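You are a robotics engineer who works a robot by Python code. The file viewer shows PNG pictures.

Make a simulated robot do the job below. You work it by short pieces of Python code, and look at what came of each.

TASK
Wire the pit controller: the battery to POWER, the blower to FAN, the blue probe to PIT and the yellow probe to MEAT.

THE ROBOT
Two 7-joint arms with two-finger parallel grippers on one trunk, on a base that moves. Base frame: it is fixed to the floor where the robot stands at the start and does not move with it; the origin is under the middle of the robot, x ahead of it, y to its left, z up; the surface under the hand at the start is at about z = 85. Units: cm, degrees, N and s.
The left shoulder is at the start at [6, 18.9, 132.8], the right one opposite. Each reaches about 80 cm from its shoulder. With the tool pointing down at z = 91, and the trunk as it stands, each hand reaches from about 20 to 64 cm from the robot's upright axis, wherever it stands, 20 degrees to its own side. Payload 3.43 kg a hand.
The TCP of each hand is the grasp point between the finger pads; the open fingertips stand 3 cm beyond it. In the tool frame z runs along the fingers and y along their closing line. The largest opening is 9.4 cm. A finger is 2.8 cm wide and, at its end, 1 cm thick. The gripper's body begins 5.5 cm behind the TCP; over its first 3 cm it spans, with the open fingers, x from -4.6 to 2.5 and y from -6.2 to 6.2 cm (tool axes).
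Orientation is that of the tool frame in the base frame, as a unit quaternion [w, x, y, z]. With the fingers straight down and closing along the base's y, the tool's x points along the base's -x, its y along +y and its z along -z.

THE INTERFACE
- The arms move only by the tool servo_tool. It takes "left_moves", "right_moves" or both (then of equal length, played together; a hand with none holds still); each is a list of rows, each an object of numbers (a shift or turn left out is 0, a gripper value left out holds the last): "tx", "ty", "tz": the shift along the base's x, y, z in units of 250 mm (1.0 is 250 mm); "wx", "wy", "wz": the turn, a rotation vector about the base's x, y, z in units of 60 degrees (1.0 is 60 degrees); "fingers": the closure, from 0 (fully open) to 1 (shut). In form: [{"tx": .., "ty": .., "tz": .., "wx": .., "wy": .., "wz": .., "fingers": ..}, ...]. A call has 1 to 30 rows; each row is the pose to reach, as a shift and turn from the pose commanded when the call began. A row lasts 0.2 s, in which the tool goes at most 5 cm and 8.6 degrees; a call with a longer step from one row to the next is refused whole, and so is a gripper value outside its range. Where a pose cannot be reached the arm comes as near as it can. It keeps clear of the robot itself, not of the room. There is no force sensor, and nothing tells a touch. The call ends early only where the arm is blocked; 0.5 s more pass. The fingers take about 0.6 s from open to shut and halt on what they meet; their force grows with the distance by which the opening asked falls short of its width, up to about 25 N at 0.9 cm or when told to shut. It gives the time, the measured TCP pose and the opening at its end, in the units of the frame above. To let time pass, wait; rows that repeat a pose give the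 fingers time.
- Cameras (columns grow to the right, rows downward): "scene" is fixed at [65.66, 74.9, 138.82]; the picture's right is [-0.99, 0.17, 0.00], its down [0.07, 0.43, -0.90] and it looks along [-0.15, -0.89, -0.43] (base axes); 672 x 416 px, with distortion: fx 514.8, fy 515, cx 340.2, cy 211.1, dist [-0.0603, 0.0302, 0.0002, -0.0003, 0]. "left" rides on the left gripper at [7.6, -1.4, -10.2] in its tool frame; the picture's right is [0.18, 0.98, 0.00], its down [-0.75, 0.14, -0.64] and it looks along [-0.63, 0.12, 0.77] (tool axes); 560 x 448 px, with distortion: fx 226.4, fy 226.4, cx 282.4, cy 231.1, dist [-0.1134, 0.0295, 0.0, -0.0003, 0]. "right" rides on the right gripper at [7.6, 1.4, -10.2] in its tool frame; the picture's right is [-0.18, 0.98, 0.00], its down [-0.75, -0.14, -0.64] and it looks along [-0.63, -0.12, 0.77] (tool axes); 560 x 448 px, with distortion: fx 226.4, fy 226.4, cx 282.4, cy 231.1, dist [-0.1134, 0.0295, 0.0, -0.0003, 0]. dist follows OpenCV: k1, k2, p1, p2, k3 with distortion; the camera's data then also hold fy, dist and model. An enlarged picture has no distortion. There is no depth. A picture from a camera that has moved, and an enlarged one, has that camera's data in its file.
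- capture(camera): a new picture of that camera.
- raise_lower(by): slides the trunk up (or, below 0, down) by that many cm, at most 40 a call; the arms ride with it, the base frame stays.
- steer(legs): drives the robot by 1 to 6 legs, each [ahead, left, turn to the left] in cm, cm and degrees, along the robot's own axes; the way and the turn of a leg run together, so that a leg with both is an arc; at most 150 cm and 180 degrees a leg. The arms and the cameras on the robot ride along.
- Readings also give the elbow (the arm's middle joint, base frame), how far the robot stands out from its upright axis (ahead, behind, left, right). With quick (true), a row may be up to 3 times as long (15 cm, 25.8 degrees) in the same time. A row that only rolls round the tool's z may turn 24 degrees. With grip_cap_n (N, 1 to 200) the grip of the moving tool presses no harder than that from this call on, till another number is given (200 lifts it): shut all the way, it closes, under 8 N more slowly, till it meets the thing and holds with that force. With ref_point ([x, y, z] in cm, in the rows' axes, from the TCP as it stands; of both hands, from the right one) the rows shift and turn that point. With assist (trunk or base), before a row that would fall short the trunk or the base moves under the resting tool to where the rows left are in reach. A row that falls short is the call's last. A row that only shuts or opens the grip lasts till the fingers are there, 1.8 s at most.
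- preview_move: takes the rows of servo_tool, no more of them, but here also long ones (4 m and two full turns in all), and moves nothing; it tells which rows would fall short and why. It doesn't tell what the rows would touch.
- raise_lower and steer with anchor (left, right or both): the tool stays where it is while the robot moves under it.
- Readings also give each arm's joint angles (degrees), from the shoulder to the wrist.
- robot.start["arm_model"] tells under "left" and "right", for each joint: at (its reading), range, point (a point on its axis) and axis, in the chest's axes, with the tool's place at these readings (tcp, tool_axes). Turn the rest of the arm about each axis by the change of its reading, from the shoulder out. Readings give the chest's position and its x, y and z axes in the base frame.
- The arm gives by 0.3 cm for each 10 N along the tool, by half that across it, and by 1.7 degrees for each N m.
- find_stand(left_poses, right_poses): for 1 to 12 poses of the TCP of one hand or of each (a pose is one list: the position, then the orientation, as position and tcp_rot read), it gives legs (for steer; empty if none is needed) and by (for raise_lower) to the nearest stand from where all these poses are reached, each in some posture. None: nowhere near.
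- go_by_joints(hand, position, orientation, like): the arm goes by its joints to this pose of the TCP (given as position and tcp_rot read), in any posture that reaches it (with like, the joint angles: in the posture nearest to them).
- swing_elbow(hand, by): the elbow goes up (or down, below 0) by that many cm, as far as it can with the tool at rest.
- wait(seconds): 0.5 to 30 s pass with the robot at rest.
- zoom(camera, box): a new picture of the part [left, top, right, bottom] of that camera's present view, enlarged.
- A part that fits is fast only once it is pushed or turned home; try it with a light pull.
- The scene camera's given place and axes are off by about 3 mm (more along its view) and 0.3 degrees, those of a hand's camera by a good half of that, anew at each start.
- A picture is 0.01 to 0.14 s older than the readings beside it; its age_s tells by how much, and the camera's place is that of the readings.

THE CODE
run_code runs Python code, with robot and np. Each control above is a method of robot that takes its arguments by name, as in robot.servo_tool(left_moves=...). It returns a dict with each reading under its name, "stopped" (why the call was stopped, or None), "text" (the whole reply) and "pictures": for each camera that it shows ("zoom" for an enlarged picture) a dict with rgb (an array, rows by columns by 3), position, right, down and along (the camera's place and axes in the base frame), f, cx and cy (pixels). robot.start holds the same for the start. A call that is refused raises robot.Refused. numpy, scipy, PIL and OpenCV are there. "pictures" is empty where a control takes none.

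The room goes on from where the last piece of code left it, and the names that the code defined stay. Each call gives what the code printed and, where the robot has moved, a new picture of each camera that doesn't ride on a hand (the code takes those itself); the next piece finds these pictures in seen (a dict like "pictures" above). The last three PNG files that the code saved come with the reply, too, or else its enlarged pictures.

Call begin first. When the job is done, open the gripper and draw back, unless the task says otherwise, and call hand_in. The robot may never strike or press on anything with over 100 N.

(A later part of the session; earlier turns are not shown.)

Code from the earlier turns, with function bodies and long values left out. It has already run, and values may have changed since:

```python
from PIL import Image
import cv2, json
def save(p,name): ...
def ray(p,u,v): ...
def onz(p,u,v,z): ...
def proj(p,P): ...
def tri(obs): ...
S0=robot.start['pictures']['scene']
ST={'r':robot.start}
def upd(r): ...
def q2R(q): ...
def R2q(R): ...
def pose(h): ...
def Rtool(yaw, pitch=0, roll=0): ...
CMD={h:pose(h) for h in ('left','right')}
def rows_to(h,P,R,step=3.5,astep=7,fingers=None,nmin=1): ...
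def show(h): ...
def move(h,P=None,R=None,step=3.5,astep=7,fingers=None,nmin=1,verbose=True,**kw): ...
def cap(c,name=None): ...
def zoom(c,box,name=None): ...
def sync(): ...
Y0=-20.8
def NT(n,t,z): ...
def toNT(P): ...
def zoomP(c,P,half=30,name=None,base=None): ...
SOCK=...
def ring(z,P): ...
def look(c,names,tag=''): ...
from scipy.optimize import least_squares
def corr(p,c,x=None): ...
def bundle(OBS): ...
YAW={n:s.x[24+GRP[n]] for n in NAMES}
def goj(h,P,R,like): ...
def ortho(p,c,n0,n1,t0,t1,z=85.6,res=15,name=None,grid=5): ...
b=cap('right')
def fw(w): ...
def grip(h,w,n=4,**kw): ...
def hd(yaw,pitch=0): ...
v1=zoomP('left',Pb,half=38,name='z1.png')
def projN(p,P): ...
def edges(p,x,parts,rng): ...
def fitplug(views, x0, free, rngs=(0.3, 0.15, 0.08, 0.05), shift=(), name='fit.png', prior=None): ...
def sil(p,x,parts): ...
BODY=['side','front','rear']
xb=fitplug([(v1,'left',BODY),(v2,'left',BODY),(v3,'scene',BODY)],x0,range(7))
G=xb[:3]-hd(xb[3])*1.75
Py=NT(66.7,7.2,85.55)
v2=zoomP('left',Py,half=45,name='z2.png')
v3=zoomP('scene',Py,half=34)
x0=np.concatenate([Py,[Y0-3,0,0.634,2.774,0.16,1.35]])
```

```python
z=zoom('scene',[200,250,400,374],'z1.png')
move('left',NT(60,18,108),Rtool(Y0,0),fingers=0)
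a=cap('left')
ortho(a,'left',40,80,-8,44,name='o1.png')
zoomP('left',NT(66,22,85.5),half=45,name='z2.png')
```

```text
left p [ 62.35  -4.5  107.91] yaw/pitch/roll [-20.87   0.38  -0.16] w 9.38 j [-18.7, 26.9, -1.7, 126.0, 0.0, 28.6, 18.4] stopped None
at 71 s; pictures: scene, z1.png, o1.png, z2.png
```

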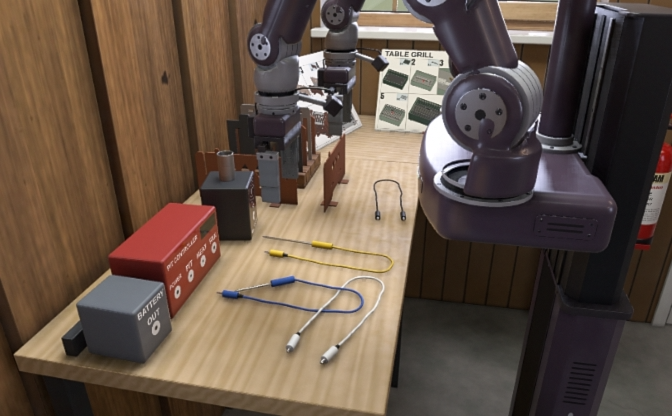

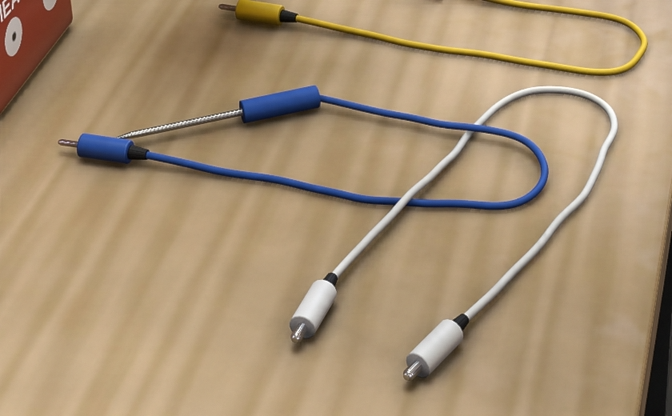

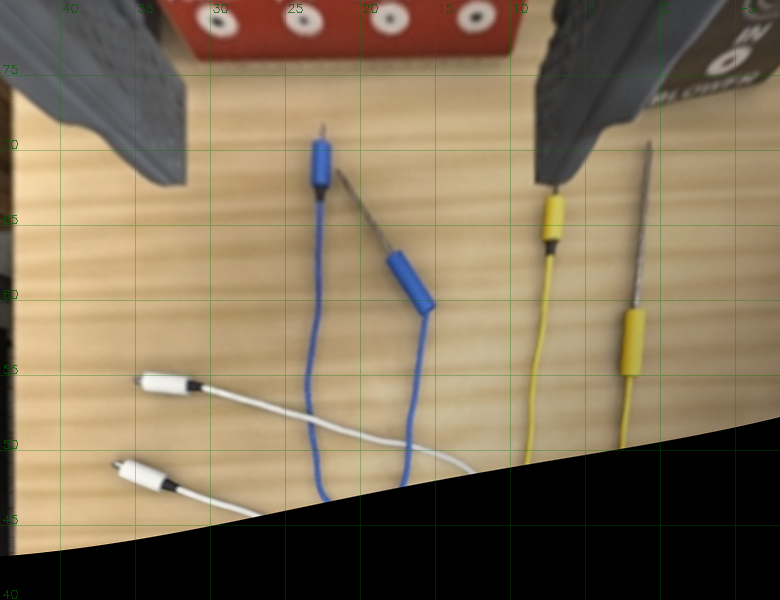

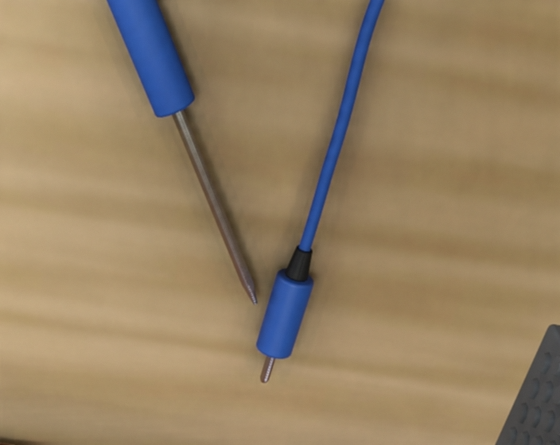

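```python
move('left',NT(54,18,104),Rtool(Y0,0))
zoomP('left',NT(50,19,85.3),half=70,name='z1.png')
zoomP('scene',NT(50.2,16.6,85.3),half=34,name='z2.png')
zoomP('left',NT(50.2,16.6,85.3),half=37,name='z3.png')
```

```text
left p [ 56.82  -2.27 103.91] yaw/pitch/roll [-20.85   0.09   0.13] w 9.38 j [-22.7, 24.9, 4.8, 136.0, -0.8, 14.1, 23.2] stopped None
at 72 s; pictures: scene, z1.png, z2.png, z3.png
```

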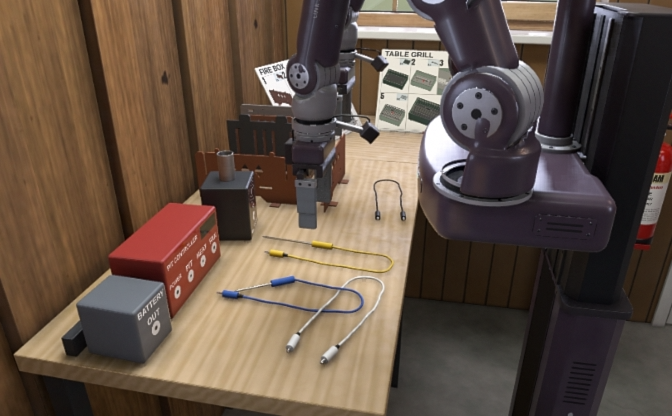

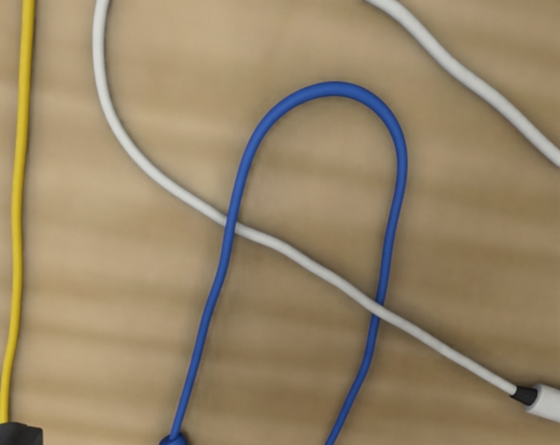

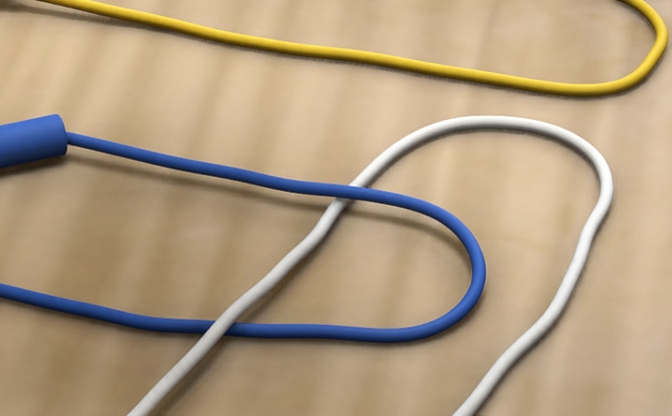

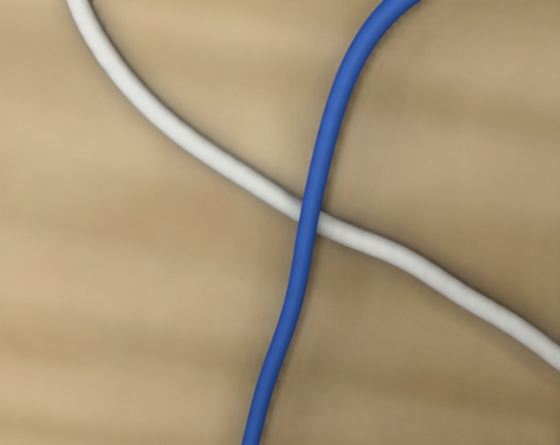

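```python
PA=NT(54.6,34.6,85.7)
move('left',NT(54.5,32.5,100),Rtool(Y0+85,0),fingers=fw(4))
v1=zoomP('left',PA,half=40)
move('left',NT(54.5,32.7,92))
v2=zoomP('left',PA,half=48,name='z2.png')
v3=zoomP('scene',PA,half=34)
x0=np.concatenate([PA,[Y0+85,0,0.75,2.9,0.275,0.95]])
xw=fitplug([(v1,'left',BODY),(v2,'left',BODY),(v3,'scene',BODY)],x0,[0,1,3,5,6],shift=(0,2),rngs=(0.5,0.3,0.15,0.08,0.05))
```

```text
left p [62.49 11.04 99.99] yaw/pitch/roll [64.01 -0.19  0.12] w 3.94 j [8.6, 29.1, 10.9, 134.9, 1.6, 5.0, 74.5] stopped None
left p [62.59 11.13 91.93] yaw/pitch/roll [64.52  0.1  -0.06] w 3.94 j [8.8, 37.7, 26.5, 121.3, 0.4, -5.7, 75.9] stopped None
fit F [63.35 12.77 85.7 ] NT [54.68 34.44 85.7 ] yaw,pitch [63.32  0.  ] R,L,r,l [0.635, 2.761, 0.275, 0.95] med res 0.002 shift [-0.03  0.   -0.22 -0.02]
at 77 s; pictures: scene, z2.png, fit.png
```

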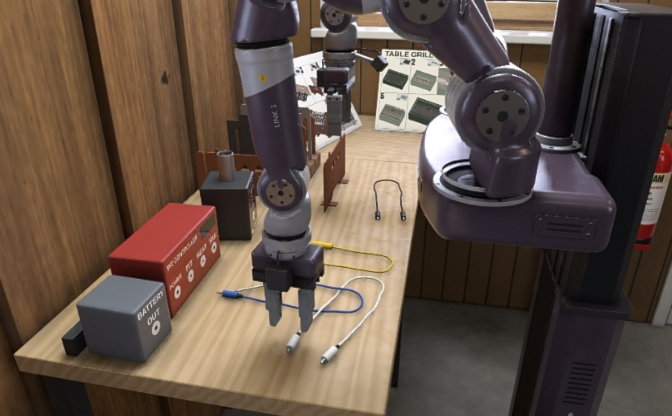

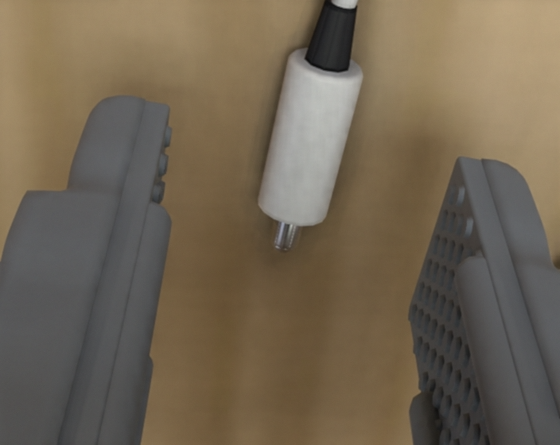

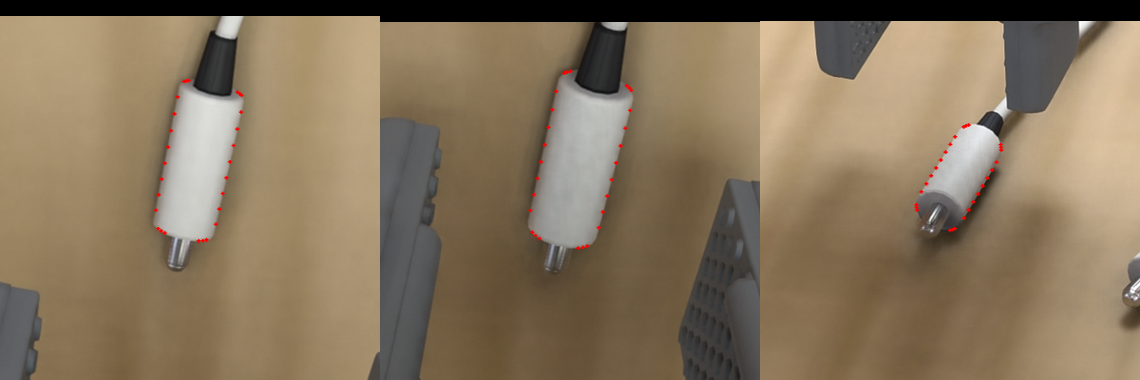

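```python
ZP=85.57
x0=xw.copy(); x0[2]=ZP; x0[5:7]=0.64,2.78
xw=fitplug([(v2,'left',BODY)],x0,[0,1,3],name=None)
def take(h,x,back=1.8,z=88.13,w=3.2):
    G=x[:3]-hd(x[3])*back
    move(h,[G[0],G[1],90.3],Rtool(x[3],0),fingers=fw(w),verbose=False)
    move(h,[G[0],G[1],z],step=0.8)
    grip(h,0,n=5); show(h)
take('left',xw)
move('left',CMD['left'][0]+[0,0,3.4],step=1.2)
v3=zoomP('scene',xw[:3]+[0,0,3.4],half=34,name='z3.png')
move('left',NT(67,28.4,91.5),Rtool(YAW['POWER'],0),step=1.2,astep=5)
a=cap('left','a.png')
```

```text
fit F [63.36 12.85 85.57] NT [54.67 34.51 85.57] yaw,pitch [63.41  0.  ] R,L,r,l [0.64, 2.78, 0.275, 0.95] med res 0.002 shift []
left p [62.68 11.29 88.05] yaw/pitch/roll [63.7   0.16  0.04] w 3.17 j [9.2, 44.6, 28.7, 116.0, 0.3, -9.4, 74.8] stopped None
width 1.17
left p [62.66 11.28 88.08] yaw/pitch/roll [63.7 -0.   0. ] w 1.17 j [9.1, 44.5, 28.7, 116.0, 0.3, -9.3, 74.8] stopped None
left p [62.63 11.26 91.43] yaw/pitch/roll [63.6 -0.   0. ] w 1.17 j [9.0, 38.3, 27.2, 120.4, 0.5, -5.9, 74.7] stopped None
left p [72.89  2.89 91.57] yaw/pitch/roll [-19.45   0.21   0.15] w 1.17 j [-0.4, 46.9, 20.6, 96.2, -0.6, 15.9, 2.0] stopped None
at 85 s; pictures: scene, z3.png, a.png
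```

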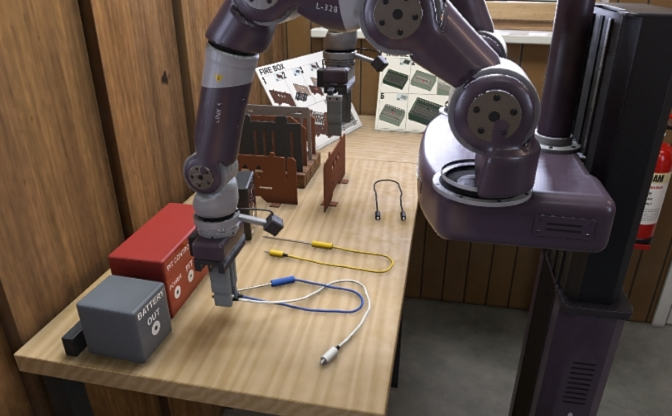

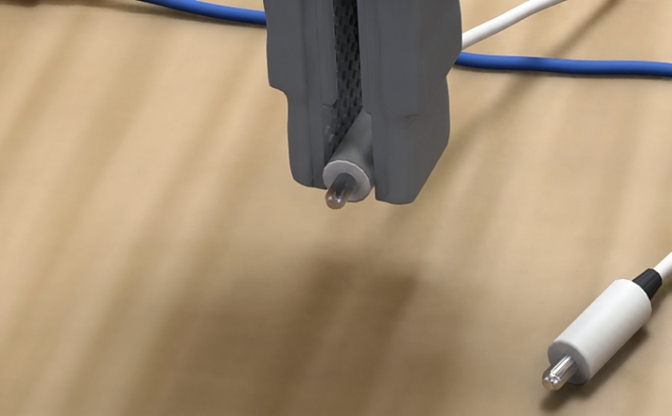

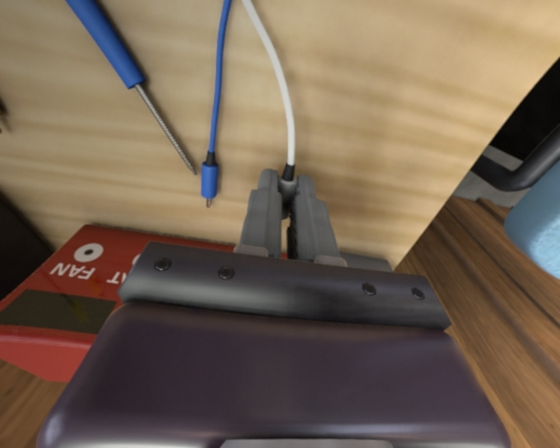

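```python
def onface(p,u,v,n):
    o,d=ray(p,u,v); a=hd(YAW[n]); return o+d*((SOCK[n]-o)@a)/(d@a)
Sc=corr(S0,'scene')
print('ctl top',toNT(onface(Sc,163.5,261,'POWER')),toNT(onface(Sc,215.5,207,'POWER')),'bat',toNT(onface(Sc,136,313,'OUT')),toNT(onface(Sc,165,281,'OUT')))
pb=corr(b,'right')
print('blower',toNT(onface(Sc,250,189,'IN')),toNT(onface(Sc,255,171,'IN')), 'spout',toNT(onz(Sc,225,153,100)))
CAMOFF={'left':np.array([7.6,-1.4,-10.2]),'right':np.array([7.6,1.4,-10.2])}
def obs_pose(h,target,yaw,dist=28,zc=100,pitch=45):
    R=Rtool(yaw,pitch); C=np.array(target)-hd(yaw)*dist; C[2]=zc
    return C-R.apply(CAMOFF[h]),R
P,R=obs_pose('right',SOCK['POWER'],YAW['POWER']+76)
print(toNT(P))
rows=rows_to('right',P+[0,0,8],R); print(len(rows),robot.preview_move(right_moves=rows)['text'])
rows=rows_to('right',P,R); print(len(rows),robot.preview_move(right_moves=rows)['text'])
```

```text
ctl top [75.81 30.84 96.5 ] [76.14 10.08 96.39] bat [74.68 41.43 94.29] [74.4  33.5  94.64]
blower [73.01 -0.41 96.07] [74.65 -8.14 97.08] spout [ 82.51 -10.45 100.  ]
[73.72 12.94 98.16]
13 every row is in reach
13 every row is in reach
at 85 s; pictures: scene
```

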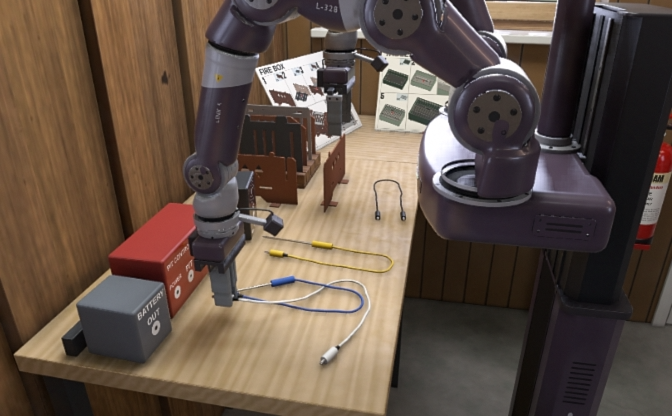

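```python
z1=zoom('scene',[130,200,259,330],'z1.png')
print(z1['rgb'].shape)
z1c=corr(z1,'scene')
im=z1['rgb'].copy()
for zz in (85,93,94,95,96,97):
    A=projN(z1c,NT(75.8,33,zz))[0];B=projN(z1c,NT(76.1,9,zz))[0]
    cv2.line(im,tuple(A.astype(int)),tuple(B.astype(int)),(0,255,0),1); cv2.putText(im,str(zz),tuple((A-[22,-4]).astype(int)),0,0.35,(0,255,0),1)
Image.fromarray(im).resize((im.shape[1]*2,im.shape[0]*2)).save('z1.png')
im=np.array(Image.fromarray(S0['rgb']).crop((190,140,290,250)).resize((800,880),Image.BICUBIC))
a_=hd(YAW['IN']); t_=np.array([-a_[1],a_[0],0])
for zz in (85,94,95,96,97,98):
    A=SOCK['IN']+t_*6; B=SOCK['IN']-t_*6; A[2]=B[2]=zz
    A=(proj(Sc,A)+.5-[190,140])*8; B=(proj(Sc,B)+.5-[190,140])*8
    cv2.line(im,tuple(A.astype(int)),tuple(B.astype(int)),(0,255,0),1); cv2.putText(im,str(zz),tuple((A-[22,-4]).astype(int)),0,0.45,(0,255,0),1)
Image.fromarray(im).save('z2.png')
```

```text
(416, 672, 3)
at 85 s; pictures: z1.png, z2.png
```

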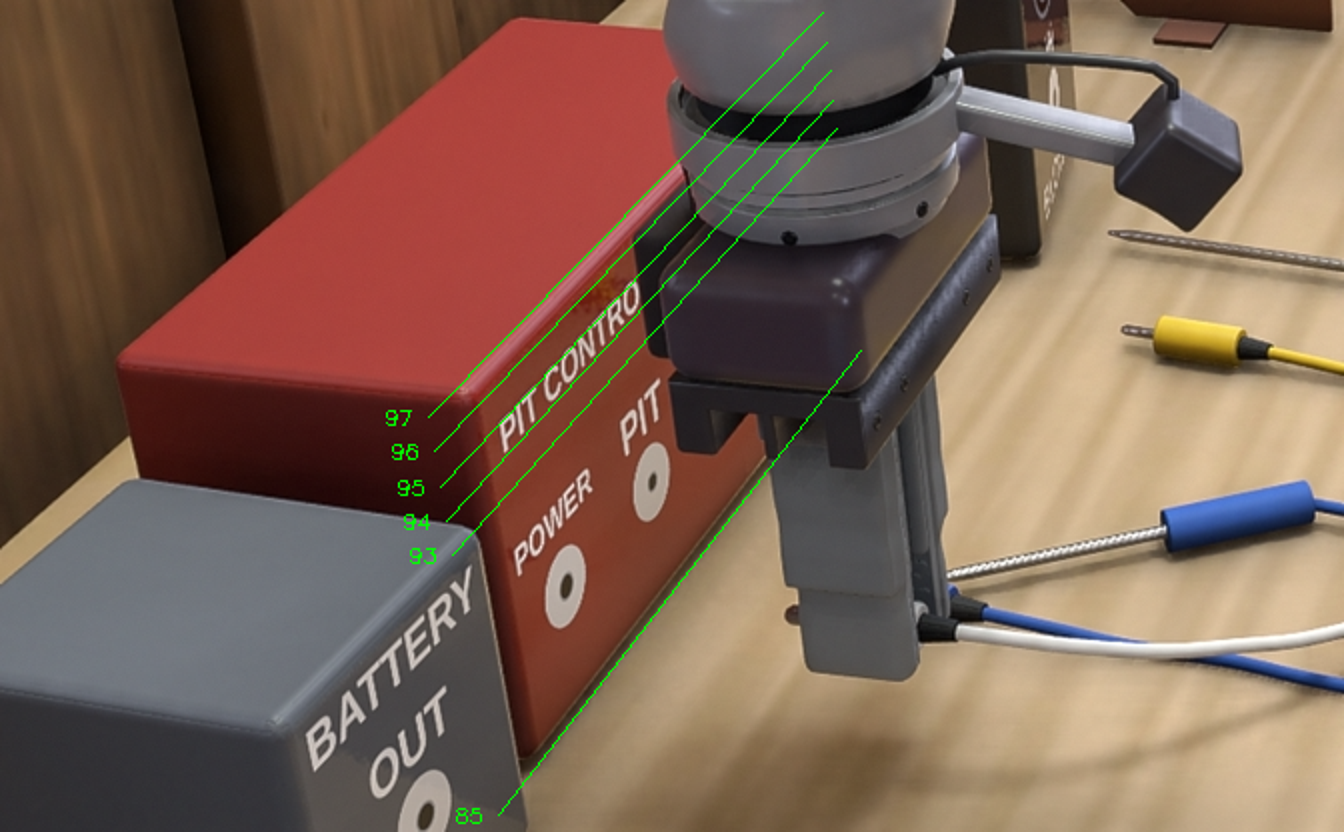

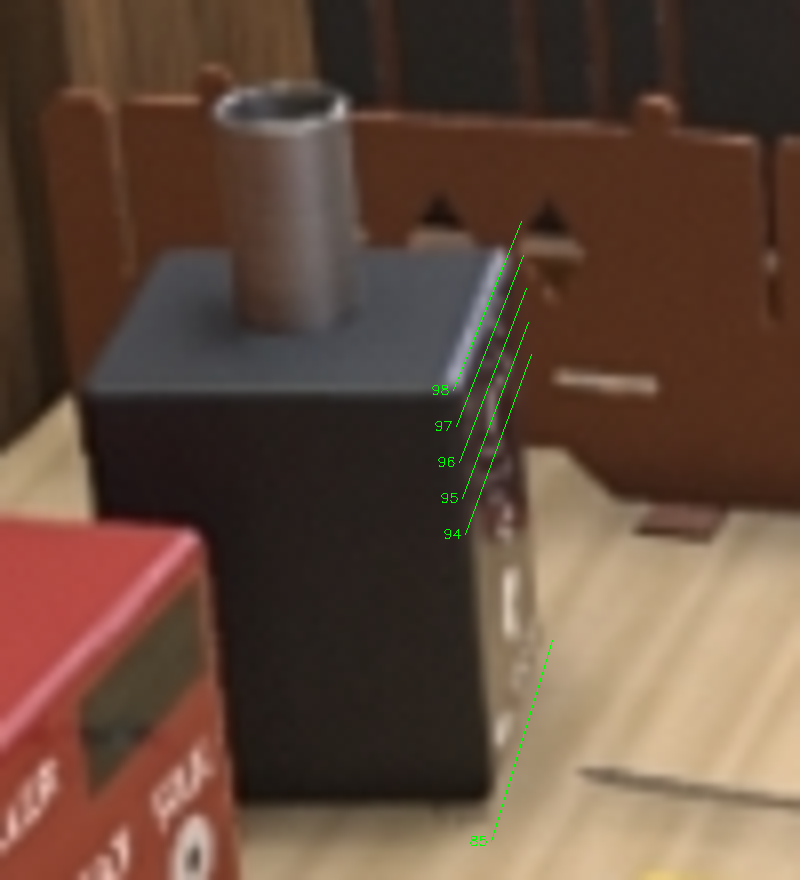

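```python
TH=15
def gpose(x,th=TH,back=1.72,zt=None,up=0):
    zt=zt if zt is not None else 84.93+0.1+1.1*np.sin(np.radians(th))
    T=x[:3]-hd(x[3])*back; T[2]=zt+up
    R=Rtool(x[3],th)
    return T-R.apply([0,0,3.0]),R
move('left',NT(66,29.2,91.5),Rtool(YAW['POWER'],0),step=1)
move('left',NT(66,29.2,88.2),step=0.8)
grip('left',2.4)
x0=np.concatenate([NT(66,29.2,ZP)+hd(YAW['POWER'])*1.8,[YAW['POWER'],0,0.64,2.78,0.275,0.95]])
move('left',CMD['left'][0]+[0,0,0.8])
P,R=gpose(x0,up=2.5); move('left',P,R,step=1,astep=4,fingers=fw(3.4))
v2=zoomP('left',x0[:3],half=48,name='z2.png')
xw=fitplug([(v2,'left',BODY)],x0,[0,1,3],rngs=(0.4,0.25,0.15,0.08,0.05))
```

```text
left p [72.11  3.93 91.55] yaw/pitch/roll [-19.7  -0.    0. ] w 1.17 j [1.0, 45.9, 21.6, 97.9, -0.1, 14.5, 0.0] stopped None
left p [72.16  3.89 88.13] yaw/pitch/roll [-19.7  -0.    0. ] w 1.17 j [0.9, 51.0, 22.7, 94.4, -0.2, 11.8, 0.2] stopped None
width 2.37
left p [72.07  3.84 88.99] yaw/pitch/roll [-19.7  -0.    0. ] w 2.37 j [0.9, 49.6, 22.5, 95.3, -0.2, 12.4, 0.1] stopped None
left p [71.43  4.1  90.66] yaw/pitch/roll [-19.85  15.05  -0.05] w 3.38 j [1.0, 40.4, 30.6, 105.5, -0.5, -11.5, 0.3] stopped None
fit F [73.82  3.65 85.57] NT [67.71 29.62 85.57] yaw,pitch [-6.34  0.  ] R,L,r,l [0.64, 2.78, 0.275, 0.95] med res 0.003 shift []
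at 90 s; pictures: scene, z2.png, fit.png
```

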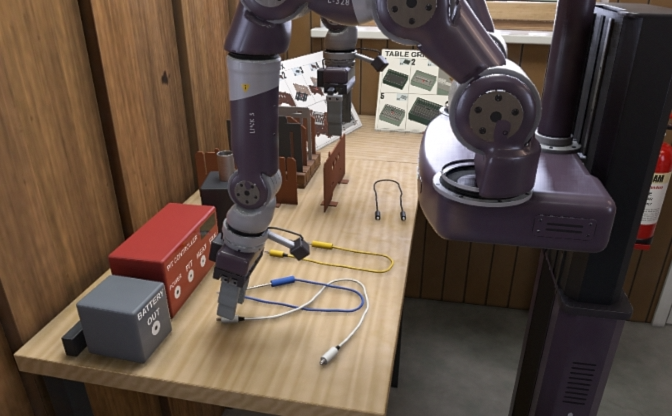

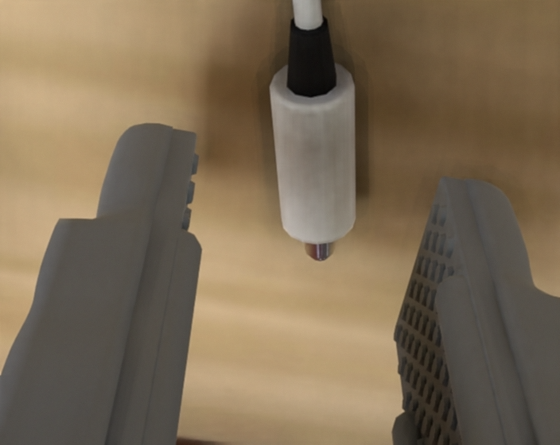

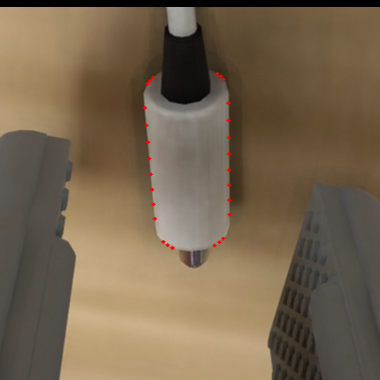

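```python
r=upd(robot.raise_lower(by=14,anchor='left')); sync(); show('left'); show('right'); print(r['chest position'])
P,R=gpose(xw,up=2.5); move('left',P,R,step=1,astep=4)
v2=zoomP('left',xw[:3],half=48)
xw=fitplug([(v2,'left',BODY)],xw,[0,1,3],rngs=(0.25,0.15,0.08,0.05))
HELD={}
def take(h,x,th=TH,w=3.0,back=1.72):
    P,R=gpose(x,th,back,up=1.6); move(h,P,R,step=1.5,astep=4,fingers=fw(w),verbose=False)
    P,R=gpose(x,th,back); move(h,P,R,step=0.6); print('  cmd',P)
    grip(h,0,n=5); show(h)
    HELD[h]=dict(F=R.inv().apply(x[:3]-P),a=R.inv().apply(hd(x[3])),th=th)
take('left',xw)
def plug_to(h,F,yaw,dpitch=0,**kw):
    R=Rtool(yaw,HELD[h]['th']+dpitch); return move(h,np.array(F)-R.apply(HELD[h]['F']),R,**kw)
plug_to('left',xw[:3]+[0,0,3.35],xw[3],step=1)
plug_to('left',SOCK['POWER']-hd(YAW['POWER'])*3.5,YAW['POWER'],step=1,astep=3)
```

```text
left p [71.52  4.1  90.73] yaw/pitch/roll [-19.85  14.94  -0.07] w 3.38 j [0.9, 67.1, 31.5, 84.9, -0.2, -18.4, 0.2] stopped None
right p [ 48.09 -31.19 123.88] yaw/pitch/roll [-20.73  -0.     0.  ] w 9.38 j [6.1, 24.5, -16.8, 145.3, 0.1, 26.9, -6.0] stopped None
[24.6, 1.02, 137.38]
left p [71.18  4.03 90.68] yaw/pitch/roll [-6.35 14.97 -0.09] w 3.38 j [-1.7, 67.1, 31.4, 85.1, 12.9, -18.6, 3.3] stopped None
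fit F [73.95  3.8  85.57] NT [67.78 29.81 85.57] yaw,pitch [-6.1  0. ] R,L,r,l [0.64, 2.78, 0.275, 0.95] med res 0.003 shift []
left p [71.3   4.09 88.24] yaw/pitch/roll [-5.78 15.08 -0.05] w 2.94 j [-1.5, 72.1, 30.7, 80.7, 13.3, -18.6, 3.0] stopped None
  cmd [71.47  4.07 88.21]
width 1.15
left p [71.43  4.01 88.31] yaw/pitch/roll [-5.78 14.96 -0.05] w 1.15 j [-1.5, 72.1, 30.6, 80.6, 13.3, -18.3, 3.1] stopped None
left p [71.3   4.06 91.56] yaw/pitch/roll [-5.78 15.08 -0.05] w 1.15 j [-1.6, 65.3, 31.7, 86.3, 13.5, -18.4, 2.9] stopped None
left p [75.23  1.57 91.45] yaw/pitch/roll [-19.73  14.94  -0.08] w 1.15 j [-0.8, 68.5, 27.5, 79.1, 2.3, -10.2, -0.6] stopped None
at 100 s; pictures: scene, fit.png
```

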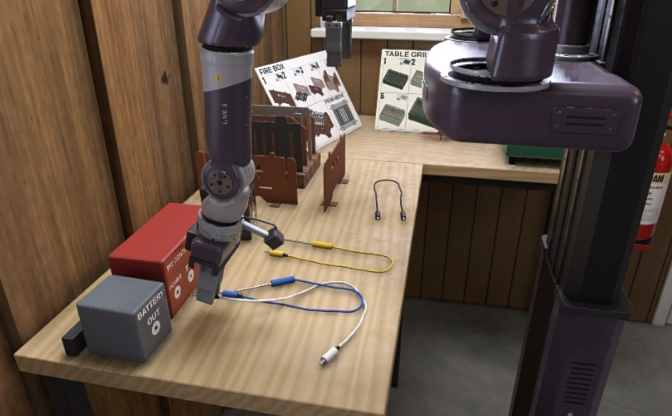

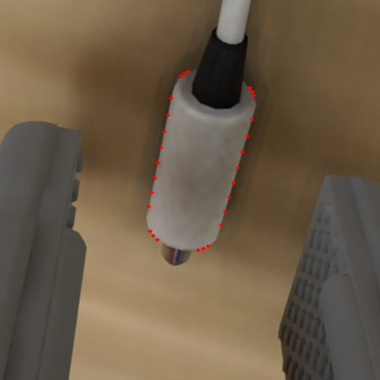

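```python
P,R=obs_pose('right',SOCK['POWER'],YAW['POWER']+73,dist=28,zc=103)
print(toNT(P))
move('right',P+[0,0,10],R,fingers=fw(5))
move('right',P+[0,0,2],R,step=2)
b=cap('right','b.png')
o1=zoomP('right',SOCK['POWER']-hd(YAW['POWER'])*2,half=37,name='z1.png')
o2=zoomP('scene',SOCK['POWER']-hd(YAW['POWER'])*2,half=34,name='z2.png')
```

```text
[ 72.92  13.07 101.16]
right p [ 72.76 -13.61 111.25] yaw/pitch/roll [52.74 45.03  0.27] w 5.02 j [-11.7, 63.0, -14.6, 111.5, 96.4, 39.0, -151.1] stopped None
right p [ 72.79 -13.63 103.29] yaw/pitch/roll [52.8  45.31  0.25] w 5.02 j [-11.5, 74.6, -11.4, 102.6, 103.4, 40.3, -160.4] stopped None
at 105 s; pictures: scene, b.png, z1.png, z2.png
```

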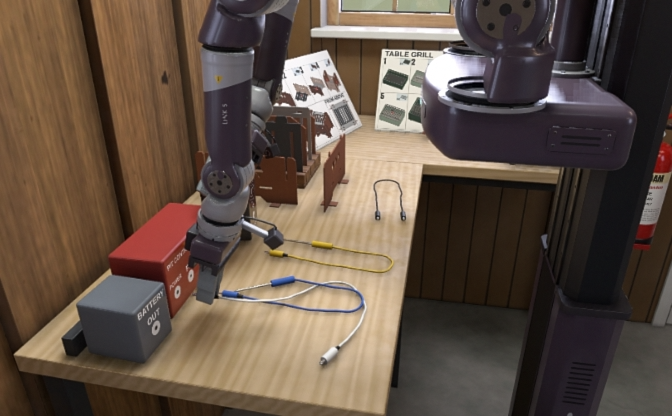

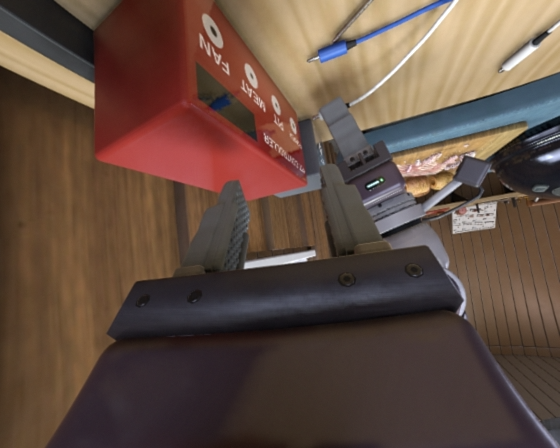

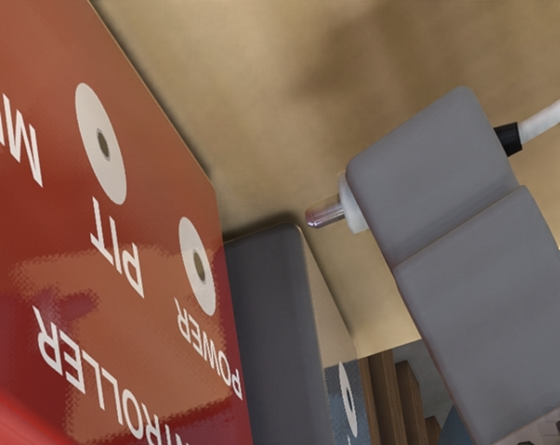

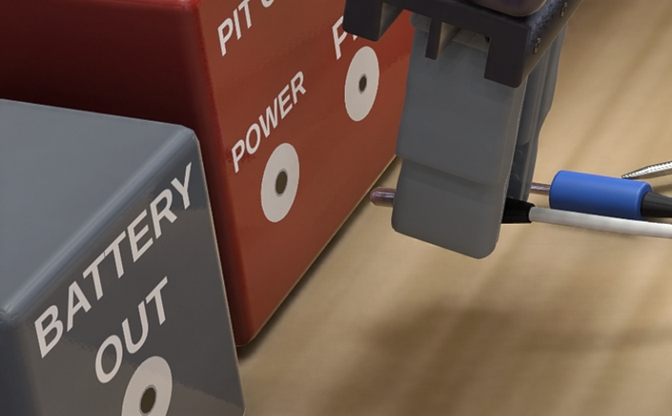

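```python
def ring2(z,P):
    rg=ring(z,P)
    return rg
def anchor(p,c,n):
    q=corr(p,c); rg=ring(q,SOCK[n])
    if rg is None: print('no ring in',c); return q
    a=hd(YAW[n]); tt=np.array([-a[1],a[0],0]); an=np.linspace(0,2*np.pi,60,endpoint=False)
    for _ in range(2):
        uv=projN(q,SOCK[n]+1.1*(np.outer(np.cos(an),tt)+np.outer(np.sin(an),[0,0,1])))
        cm=np.array(cv2.fitEllipse(uv.astype(np.float32))[0]); d=(cm-np.array(rg['c']))*((SOCK[n]-q['position'])@q['along'])/q['f']
        q['position']=q['position']+q['right']*d[0]+q['down']*d[1]
    return q
def rect(q,n,s0=-3.0,s1=0.8,hz=1.1,res=170,r=0.275):
    a=hd(YAW[n]); W=int((s1-s0)*res); H=int(2*hz*res)
    ss,zz=np.meshgrid(s1-(np.arange(W))/res,hz-(np.arange(H))/res)
    P=SOCK[n]+ss[...,None]*a+zz[...,None]*np.array([0,0,1.])
    uv=projN(q,P.reshape(-1,3)).reshape(H,W,2).astype(np.float32)
    im=cv2.remap(q['rgb'],uv[...,0],uv[...,1],cv2.INTER_CUBIC)
    im=np.clip(255*(im/255.)**0.8,0,255).astype(np.uint8)
    v=q['position']-SOCK[n]; tt=np.array([-a[1],a[0],0]); el=np.arctan2(v[2],abs(v@tt)); k=r/np.cos(el)
    for z_ in (k,-k):
        y=int(round((hz-z_)*res))
        for x in range(0,W,14): cv2.line(im,(x,y),(x+4,y),(0,255,0),1)
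    for s_ in np.arange(np.ceil(s0*2)/2,s1,0.5):
        x=int(round((s1-s_)*res)); cv2.line(im,(x,0),(x,14),(0,255,0),1); cv2.putText(im,'%g'%s_,(x+2,24),0,0.4,(0,255,0),1)
    return im
def pinfit(qs,x0,free=(0,1,2),rngs=(0.14,0.09,0.06),parts=None):
    x=np.array(x0,float); free=list(free); parts=parts or [['pin','tip']]*len(qs)
    for rng in rngs:
        E=[edges(q,x,pt,rng) for q,pt in zip(qs,parts)]
        def res(y):
            xx=x.copy(); xx[free]=y; out=[]
            for q,pt,(T,nn,sc,W) in zip(qs,parts,E):
                P,_=sil(q,xx,pt); out.append(((projN(q,P)-T)*nn).sum(1)/sc*W)
            return np.concatenate(out)
        s=least_squares(res,x[free],loss='cauchy',f_scale=rng/4); x[free]=s.x
    return x,np.median(np.abs(s.fun))
def rel(P,n):
    a=hd(YAW[n]); d=np.array(P)-SOCK[n]; return np.array([d@a,d@np.array([-a[1],a[0],0]),d[2]])
def unrel(v,n):
    a=hd(YAW[n]); return SOCK[n]+a*v[0]+np.array([-a[1],a[0],0])*v[1]+np.array([0,0,v[2]])
def cmdF(h): return CMD[h][0]+CMD[h][1].apply(HELD[h]['F'])
def measF(h):
    p,R=pose(h); return p+R.apply(HELD[h]['F'])
def sideviews(n,oc,r=0.275,name='rect.png',s0=-3.0,cams=None):
    T=SOCK[n]-hd(YAW[n])*1.5
    qs=[anchor(zoomP(c,T,half=37 if c!='scene' else 34),c,n) for c in (cams or (oc,'scene'))]
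    Image.fromarray(np.vstack([rect(q,n,r=r,s0=s0) for q in qs])).save(name)
    return qs
n='POWER'
plug_to('left',unrel([-1.6,0,0],n),YAW[n],step=0.8)
qs=sideviews(n,'right')
print(rel(measF('left'),n))
```

```text
left p [77.05  0.98 91.44] yaw/pitch/roll [-19.83  14.96  -0.18] w 1.15 j [-0.8, 65.7, 25.9, 79.7, 3.7, -6.5, -2.0] stopped None
[-1.68  0.07 -0.11]
at 106 s; pictures: scene, rect.png
```

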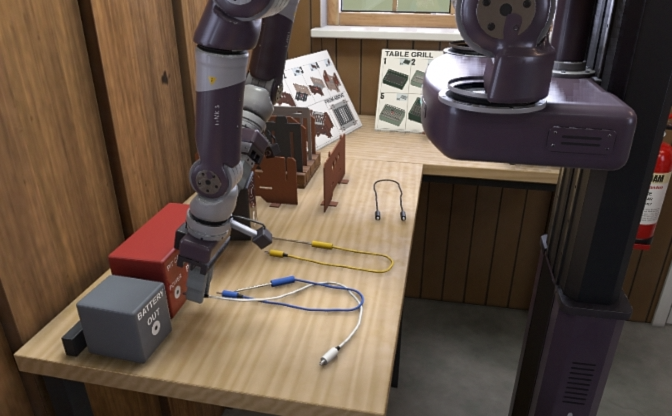

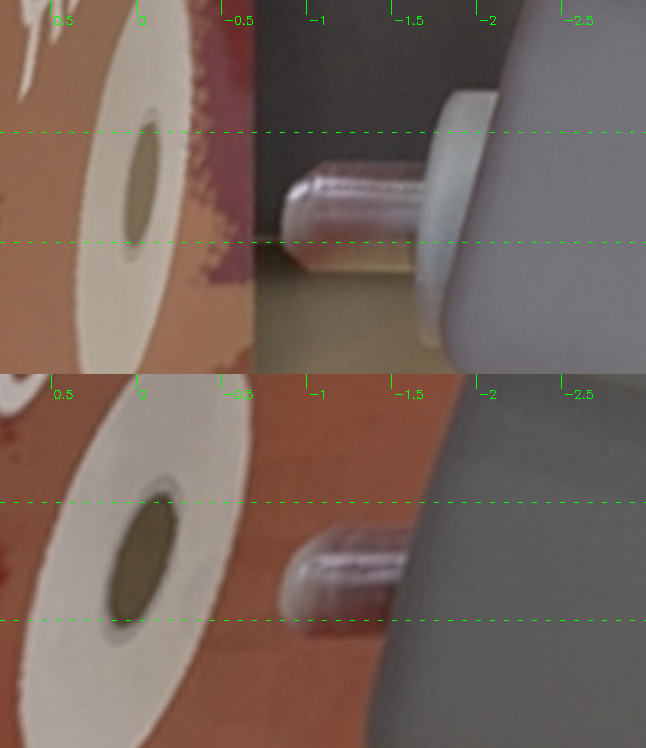

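```python
def solve_off(qs,n,y1,y2,res=170,hz=1.1):
    a=hd(YAW[n]); tt=np.array([-a[1],a[0],0]); H=int(2*hz*res)
    A=[];b_=[]
    for q,y in zip(qs,(y1,y2-H)):
        v=q['position']-SOCK[n]; A.append([-v[2]/(v@tt),1]); b_.append(hz-y/res)
    return np.linalg.solve(A,b_)
def nudge(h,n,ds=0,dt=0,dz=0,**kw):
    kw.setdefault('step',0.5)
    return move(h,CMD[h][0]+unrel([ds,dt,dz],n)-SOCK[n],**kw)
d=solve_off(qs,n,216,582); print(d)
nudge('left',n,0.5,-d[0],-d[1],nmin=2)
qs=sideviews(n,'right')
print(rel(measF('left'),n),rel(cmdF('left'),n))
```

```text
[-0.03 -0.15]
left p [77.47  0.79 91.51] yaw/pitch/roll [-19.73  14.94  -0.08] w 1.15 j [-0.8, 66.0, 25.2, 79.1, 4.4, -5.4, -2.7] stopped None
no ring in scene
[-1.22  0.04 -0.04] [-1.1   0.03  0.15]
at 107 s; pictures: scene, rect.png
```

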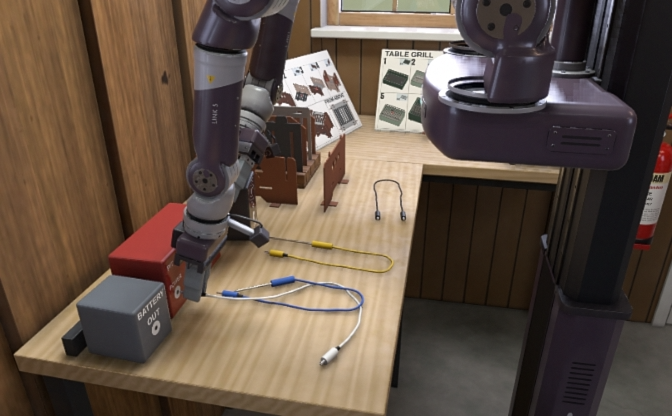

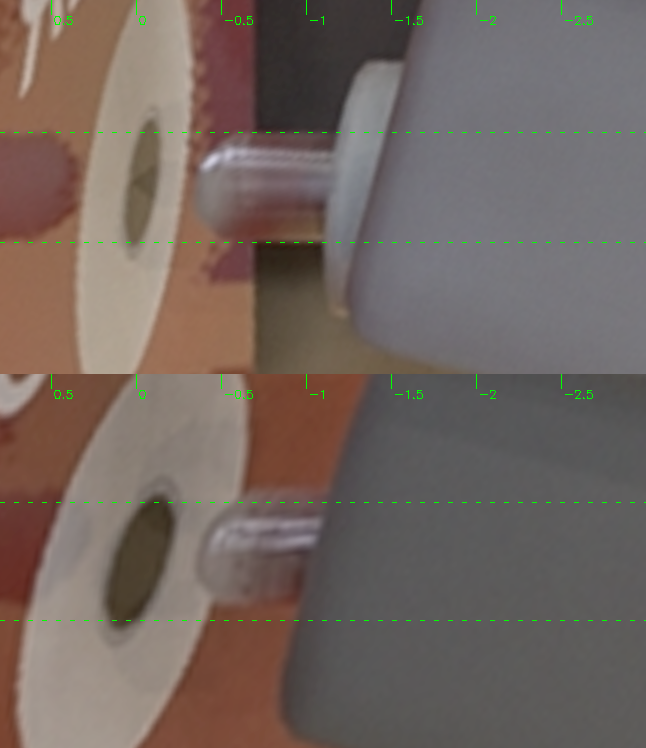

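```python
nudge('left',n,0.1,0.05,-0.03,nmin=2)
def again(qs,cams,n,r=0.275,name='rect.png',s0=-3.0):
    # new pictures, keeping the earlier anchoring of each (resting) camera
    out=[]
    for q,c in zip(qs,cams):
        z=zoomP(c,SOCK[n]-hd(YAW[n])*1.5,half=37 if c!='scene' else 34)
        q2=dict(q); q2.pop('lab',None)
        for k in ('rgb','cx','cy','f'): q2[k]=z[k]
        out.append(q2)
    Image.fromarray(np.vstack([rect(q,n,r=r,s0=s0) for q in out])).save(name)
    return out
nudge('left',n,0.8,step=0.2)
q2=again(qs,('right','scene'),n)
print(rel(measF('left'),n),rel(cmdF('left'),n))
```

```text
left p [77.61  0.73 91.56] yaw/pitch/roll [-19.73  14.94  -0.08] w 1.15 j [-0.7, 66.2, 25.1, 78.8, 4.4, -5.2, -2.7] stopped None
left p [78.18  0.53 91.63] yaw/pitch/roll [-19.74  14.7   -0.01] w 1.15 j [-0.6, 67.2, 23.8, 77.6, 5.5, -3.4, -4.0] stopped None
[-0.47  0.04  0.07] [-0.2   0.08  0.12]
at 108 s; pictures: scene, rect.png
```

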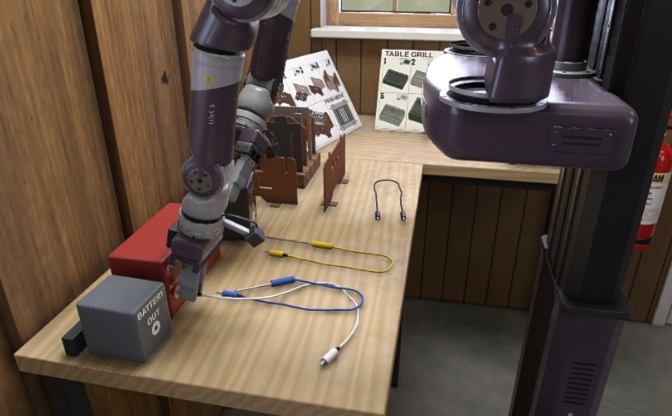

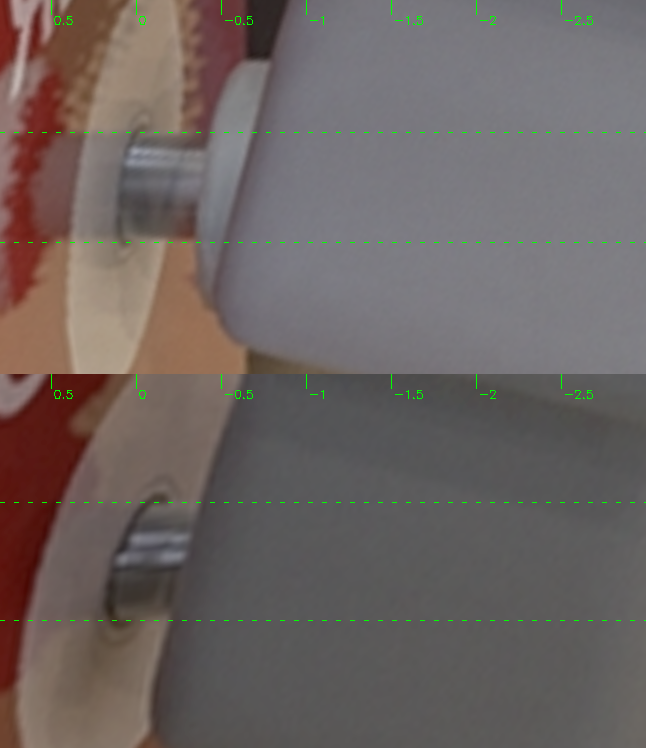

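```python
ims=[]
for k in range(3):
    nudge('left',n,0.28,step=0.14,verbose=False)
    q2=again(qs,('right','scene'),n)
    ims.append(rect(q2[0],n,s0=-1.6,s1=1.0))
    print(rel(measF('left'),n),rel(cmdF('left'),n)); show('left')
Image.fromarray(np.hstack(ims)).save('seq.png')
```

```text
[-0.41  0.18  0.06] [0.08 0.08 0.12]
left p [78.29  0.64 91.63] yaw/pitch/roll [-19.74  14.59  -0.03] w 1.15 j [-0.6, 67.5, 23.4, 77.3, 6.1, -2.9, -4.6] stopped None
[ 0.03  0.22 -0.01] [0.36 0.08 0.12]
left p [78.72  0.52 91.56] yaw/pitch/roll [-19.74  14.59  -0.03] w 1.15 j [-0.6, 68.3, 22.1, 77.3, 7.7, -2.4, -6.2] stopped None
[0.14 0.17 0.13] [0.64 0.08 0.12]
left p [78.81  0.44 91.7 ] yaw/pitch/roll [-19.74  14.59  -0.03] w 1.15 j [-0.6, 69.0, 21.0, 77.4, 8.9, -2.0, -7.4] stopped None
at 111 s; pictures: scene, rect.png, seq.png
```

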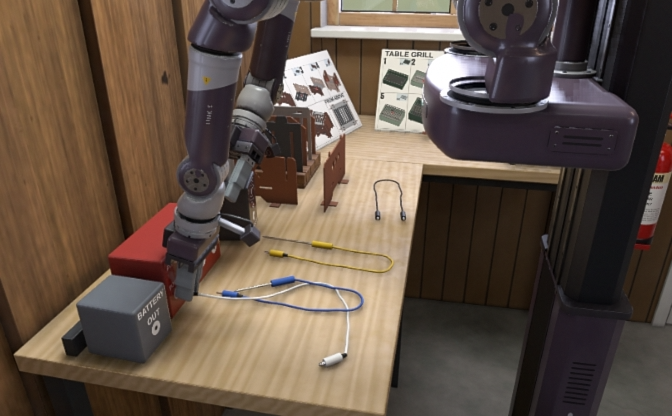

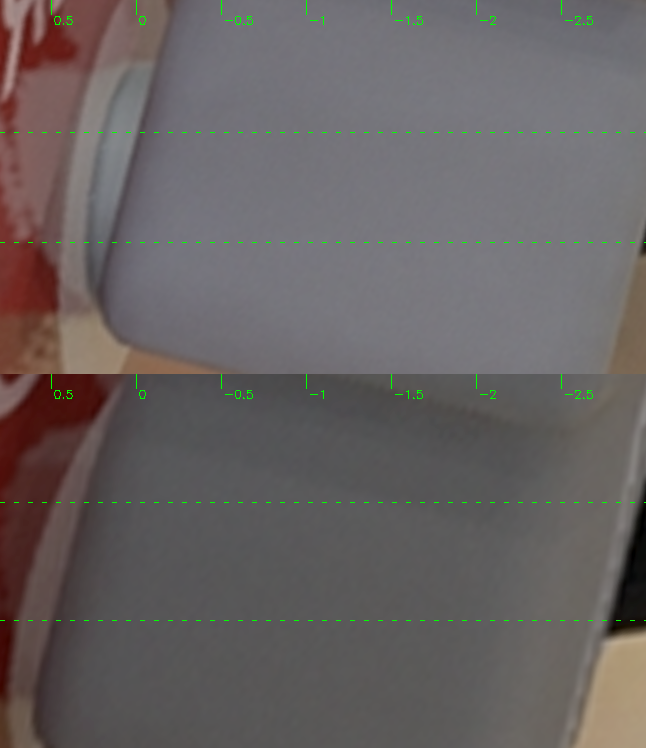

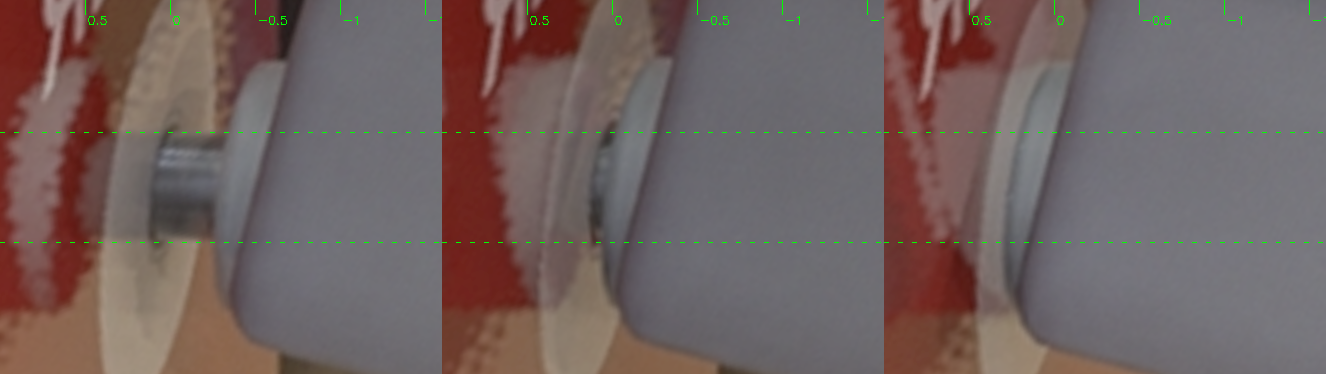

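```python
ims=[]
for ds in (0.15,-0.5,-0.18,0.18):
    nudge('left',n,ds,step=0.15,verbose=False,nmin=2)
    q2=again(qs,('right','scene'),n,name='rect.png')
    ims.append(rect(q2[0],n,s0=-0.8,s1=1.0))
    print(rel(measF('left'),n),rel(cmdF('left'),n)); show('left')
Image.fromarray(np.hstack(ims)).save('seq.png')
```

```text
[0.32 0.13 0.01] [0.79 0.08 0.12]
left p [78.96  0.34 91.58] yaw/pitch/roll [-19.74  14.59  -0.03] w 1.15 j [-0.6, 69.5, 20.0, 77.7, 9.7, -1.9, -8.3] stopped None
[0.33 0.16 0.1 ] [0.29 0.08 0.12]
left p [78.95  0.37 91.64] yaw/pitch/roll [-19.64  15.15   0.06] w 1.15 j [-0.7, 68.4, 21.7, 78.1, 8.5, -3.5, -6.8] stopped None
[0.19 0.09 0.07] [0.11 0.08 0.12]
left p [78.81  0.35 91.62] yaw/pitch/roll [-19.61  14.94  -0.1 ] w 1.15 j [-0.8, 68.2, 21.9, 78.1, 8.3, -3.5, -6.5] stopped None
[0.16 0.1  0.06] [0.29 0.08 0.12]
left p [78.78  0.36 91.61] yaw/pitch/roll [-19.52  15.04   0.02] w 1.15 j [-0.7, 68.3, 22.0, 77.8, 8.0, -3.4, -6.3] stopped None
at 114 s; pictures: scene, rect.png, seq.png
```

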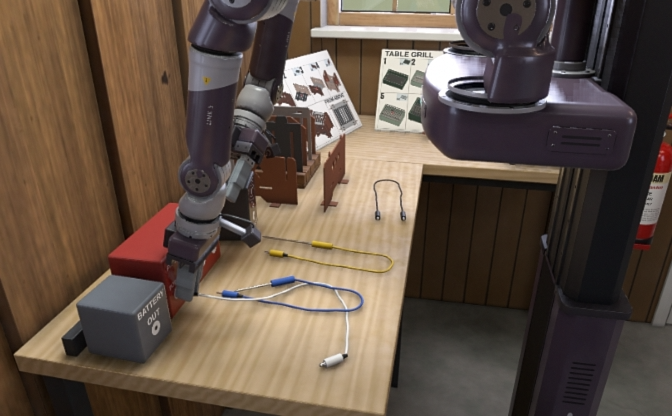

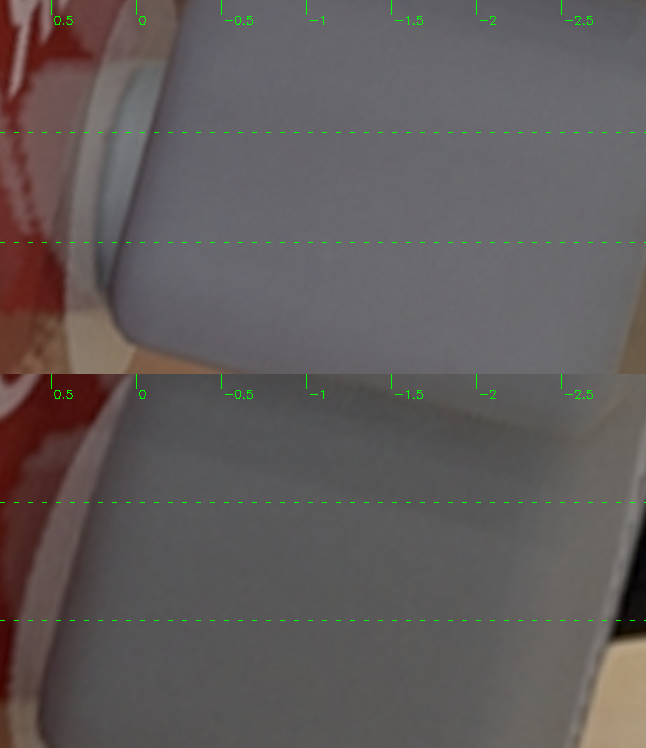

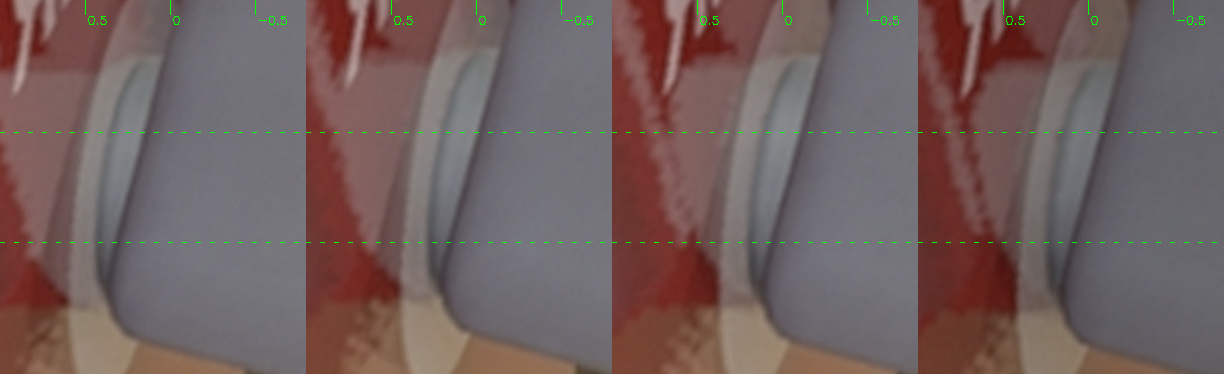

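```python
def release(h,n,w=2.8):
    grip(h,w)
    move(h,CMD[h][0]-hd(YAW[n])*1.0+[0,0,3],step=1,verbose=False)
    move(h,CMD[h][0]-hd(YAW[n])*5+[0,0,5],step=2)
release('left',n)
zoomP('right',SOCK[n]-hd(YAW[n])*1.5,half=37,name='z1.png')
zoomP('scene',SOCK[n]-hd(YAW[n])*1.5,half=34,name='z2.png')
move('left',None,Rtool(Y0,0),astep=3)
move('left',NT(58,32,106),fingers=0)
a=cap('left'); ortho(a,'left',38,80,-2,46,name='o1.png')
```

```text
width 2.74
left p [73.18  2.37 99.64] yaw/pitch/roll [-19.52  15.04   0.02] w 2.74 j [-1.0, 46.7, 29.8, 98.4, 3.1, -10.1, -1.0] stopped None
left p [73.21  2.36 99.67] yaw/pitch/roll [-20.85  -0.11  -0.02] w 2.74 j [-0.7, 58.9, 12.3, 96.2, 0.0, 12.5, 0.4] stopped None
left p [ 65.39   9.27 106.13] yaw/pitch/roll [-20.98   0.45   0.08] w 9.38 j [6.4, 39.1, 19.4, 120.3, -1.1, 0.5, -5.6] stopped None
at 121 s; pictures: scene, z1.png, z2.png, o1.png
```

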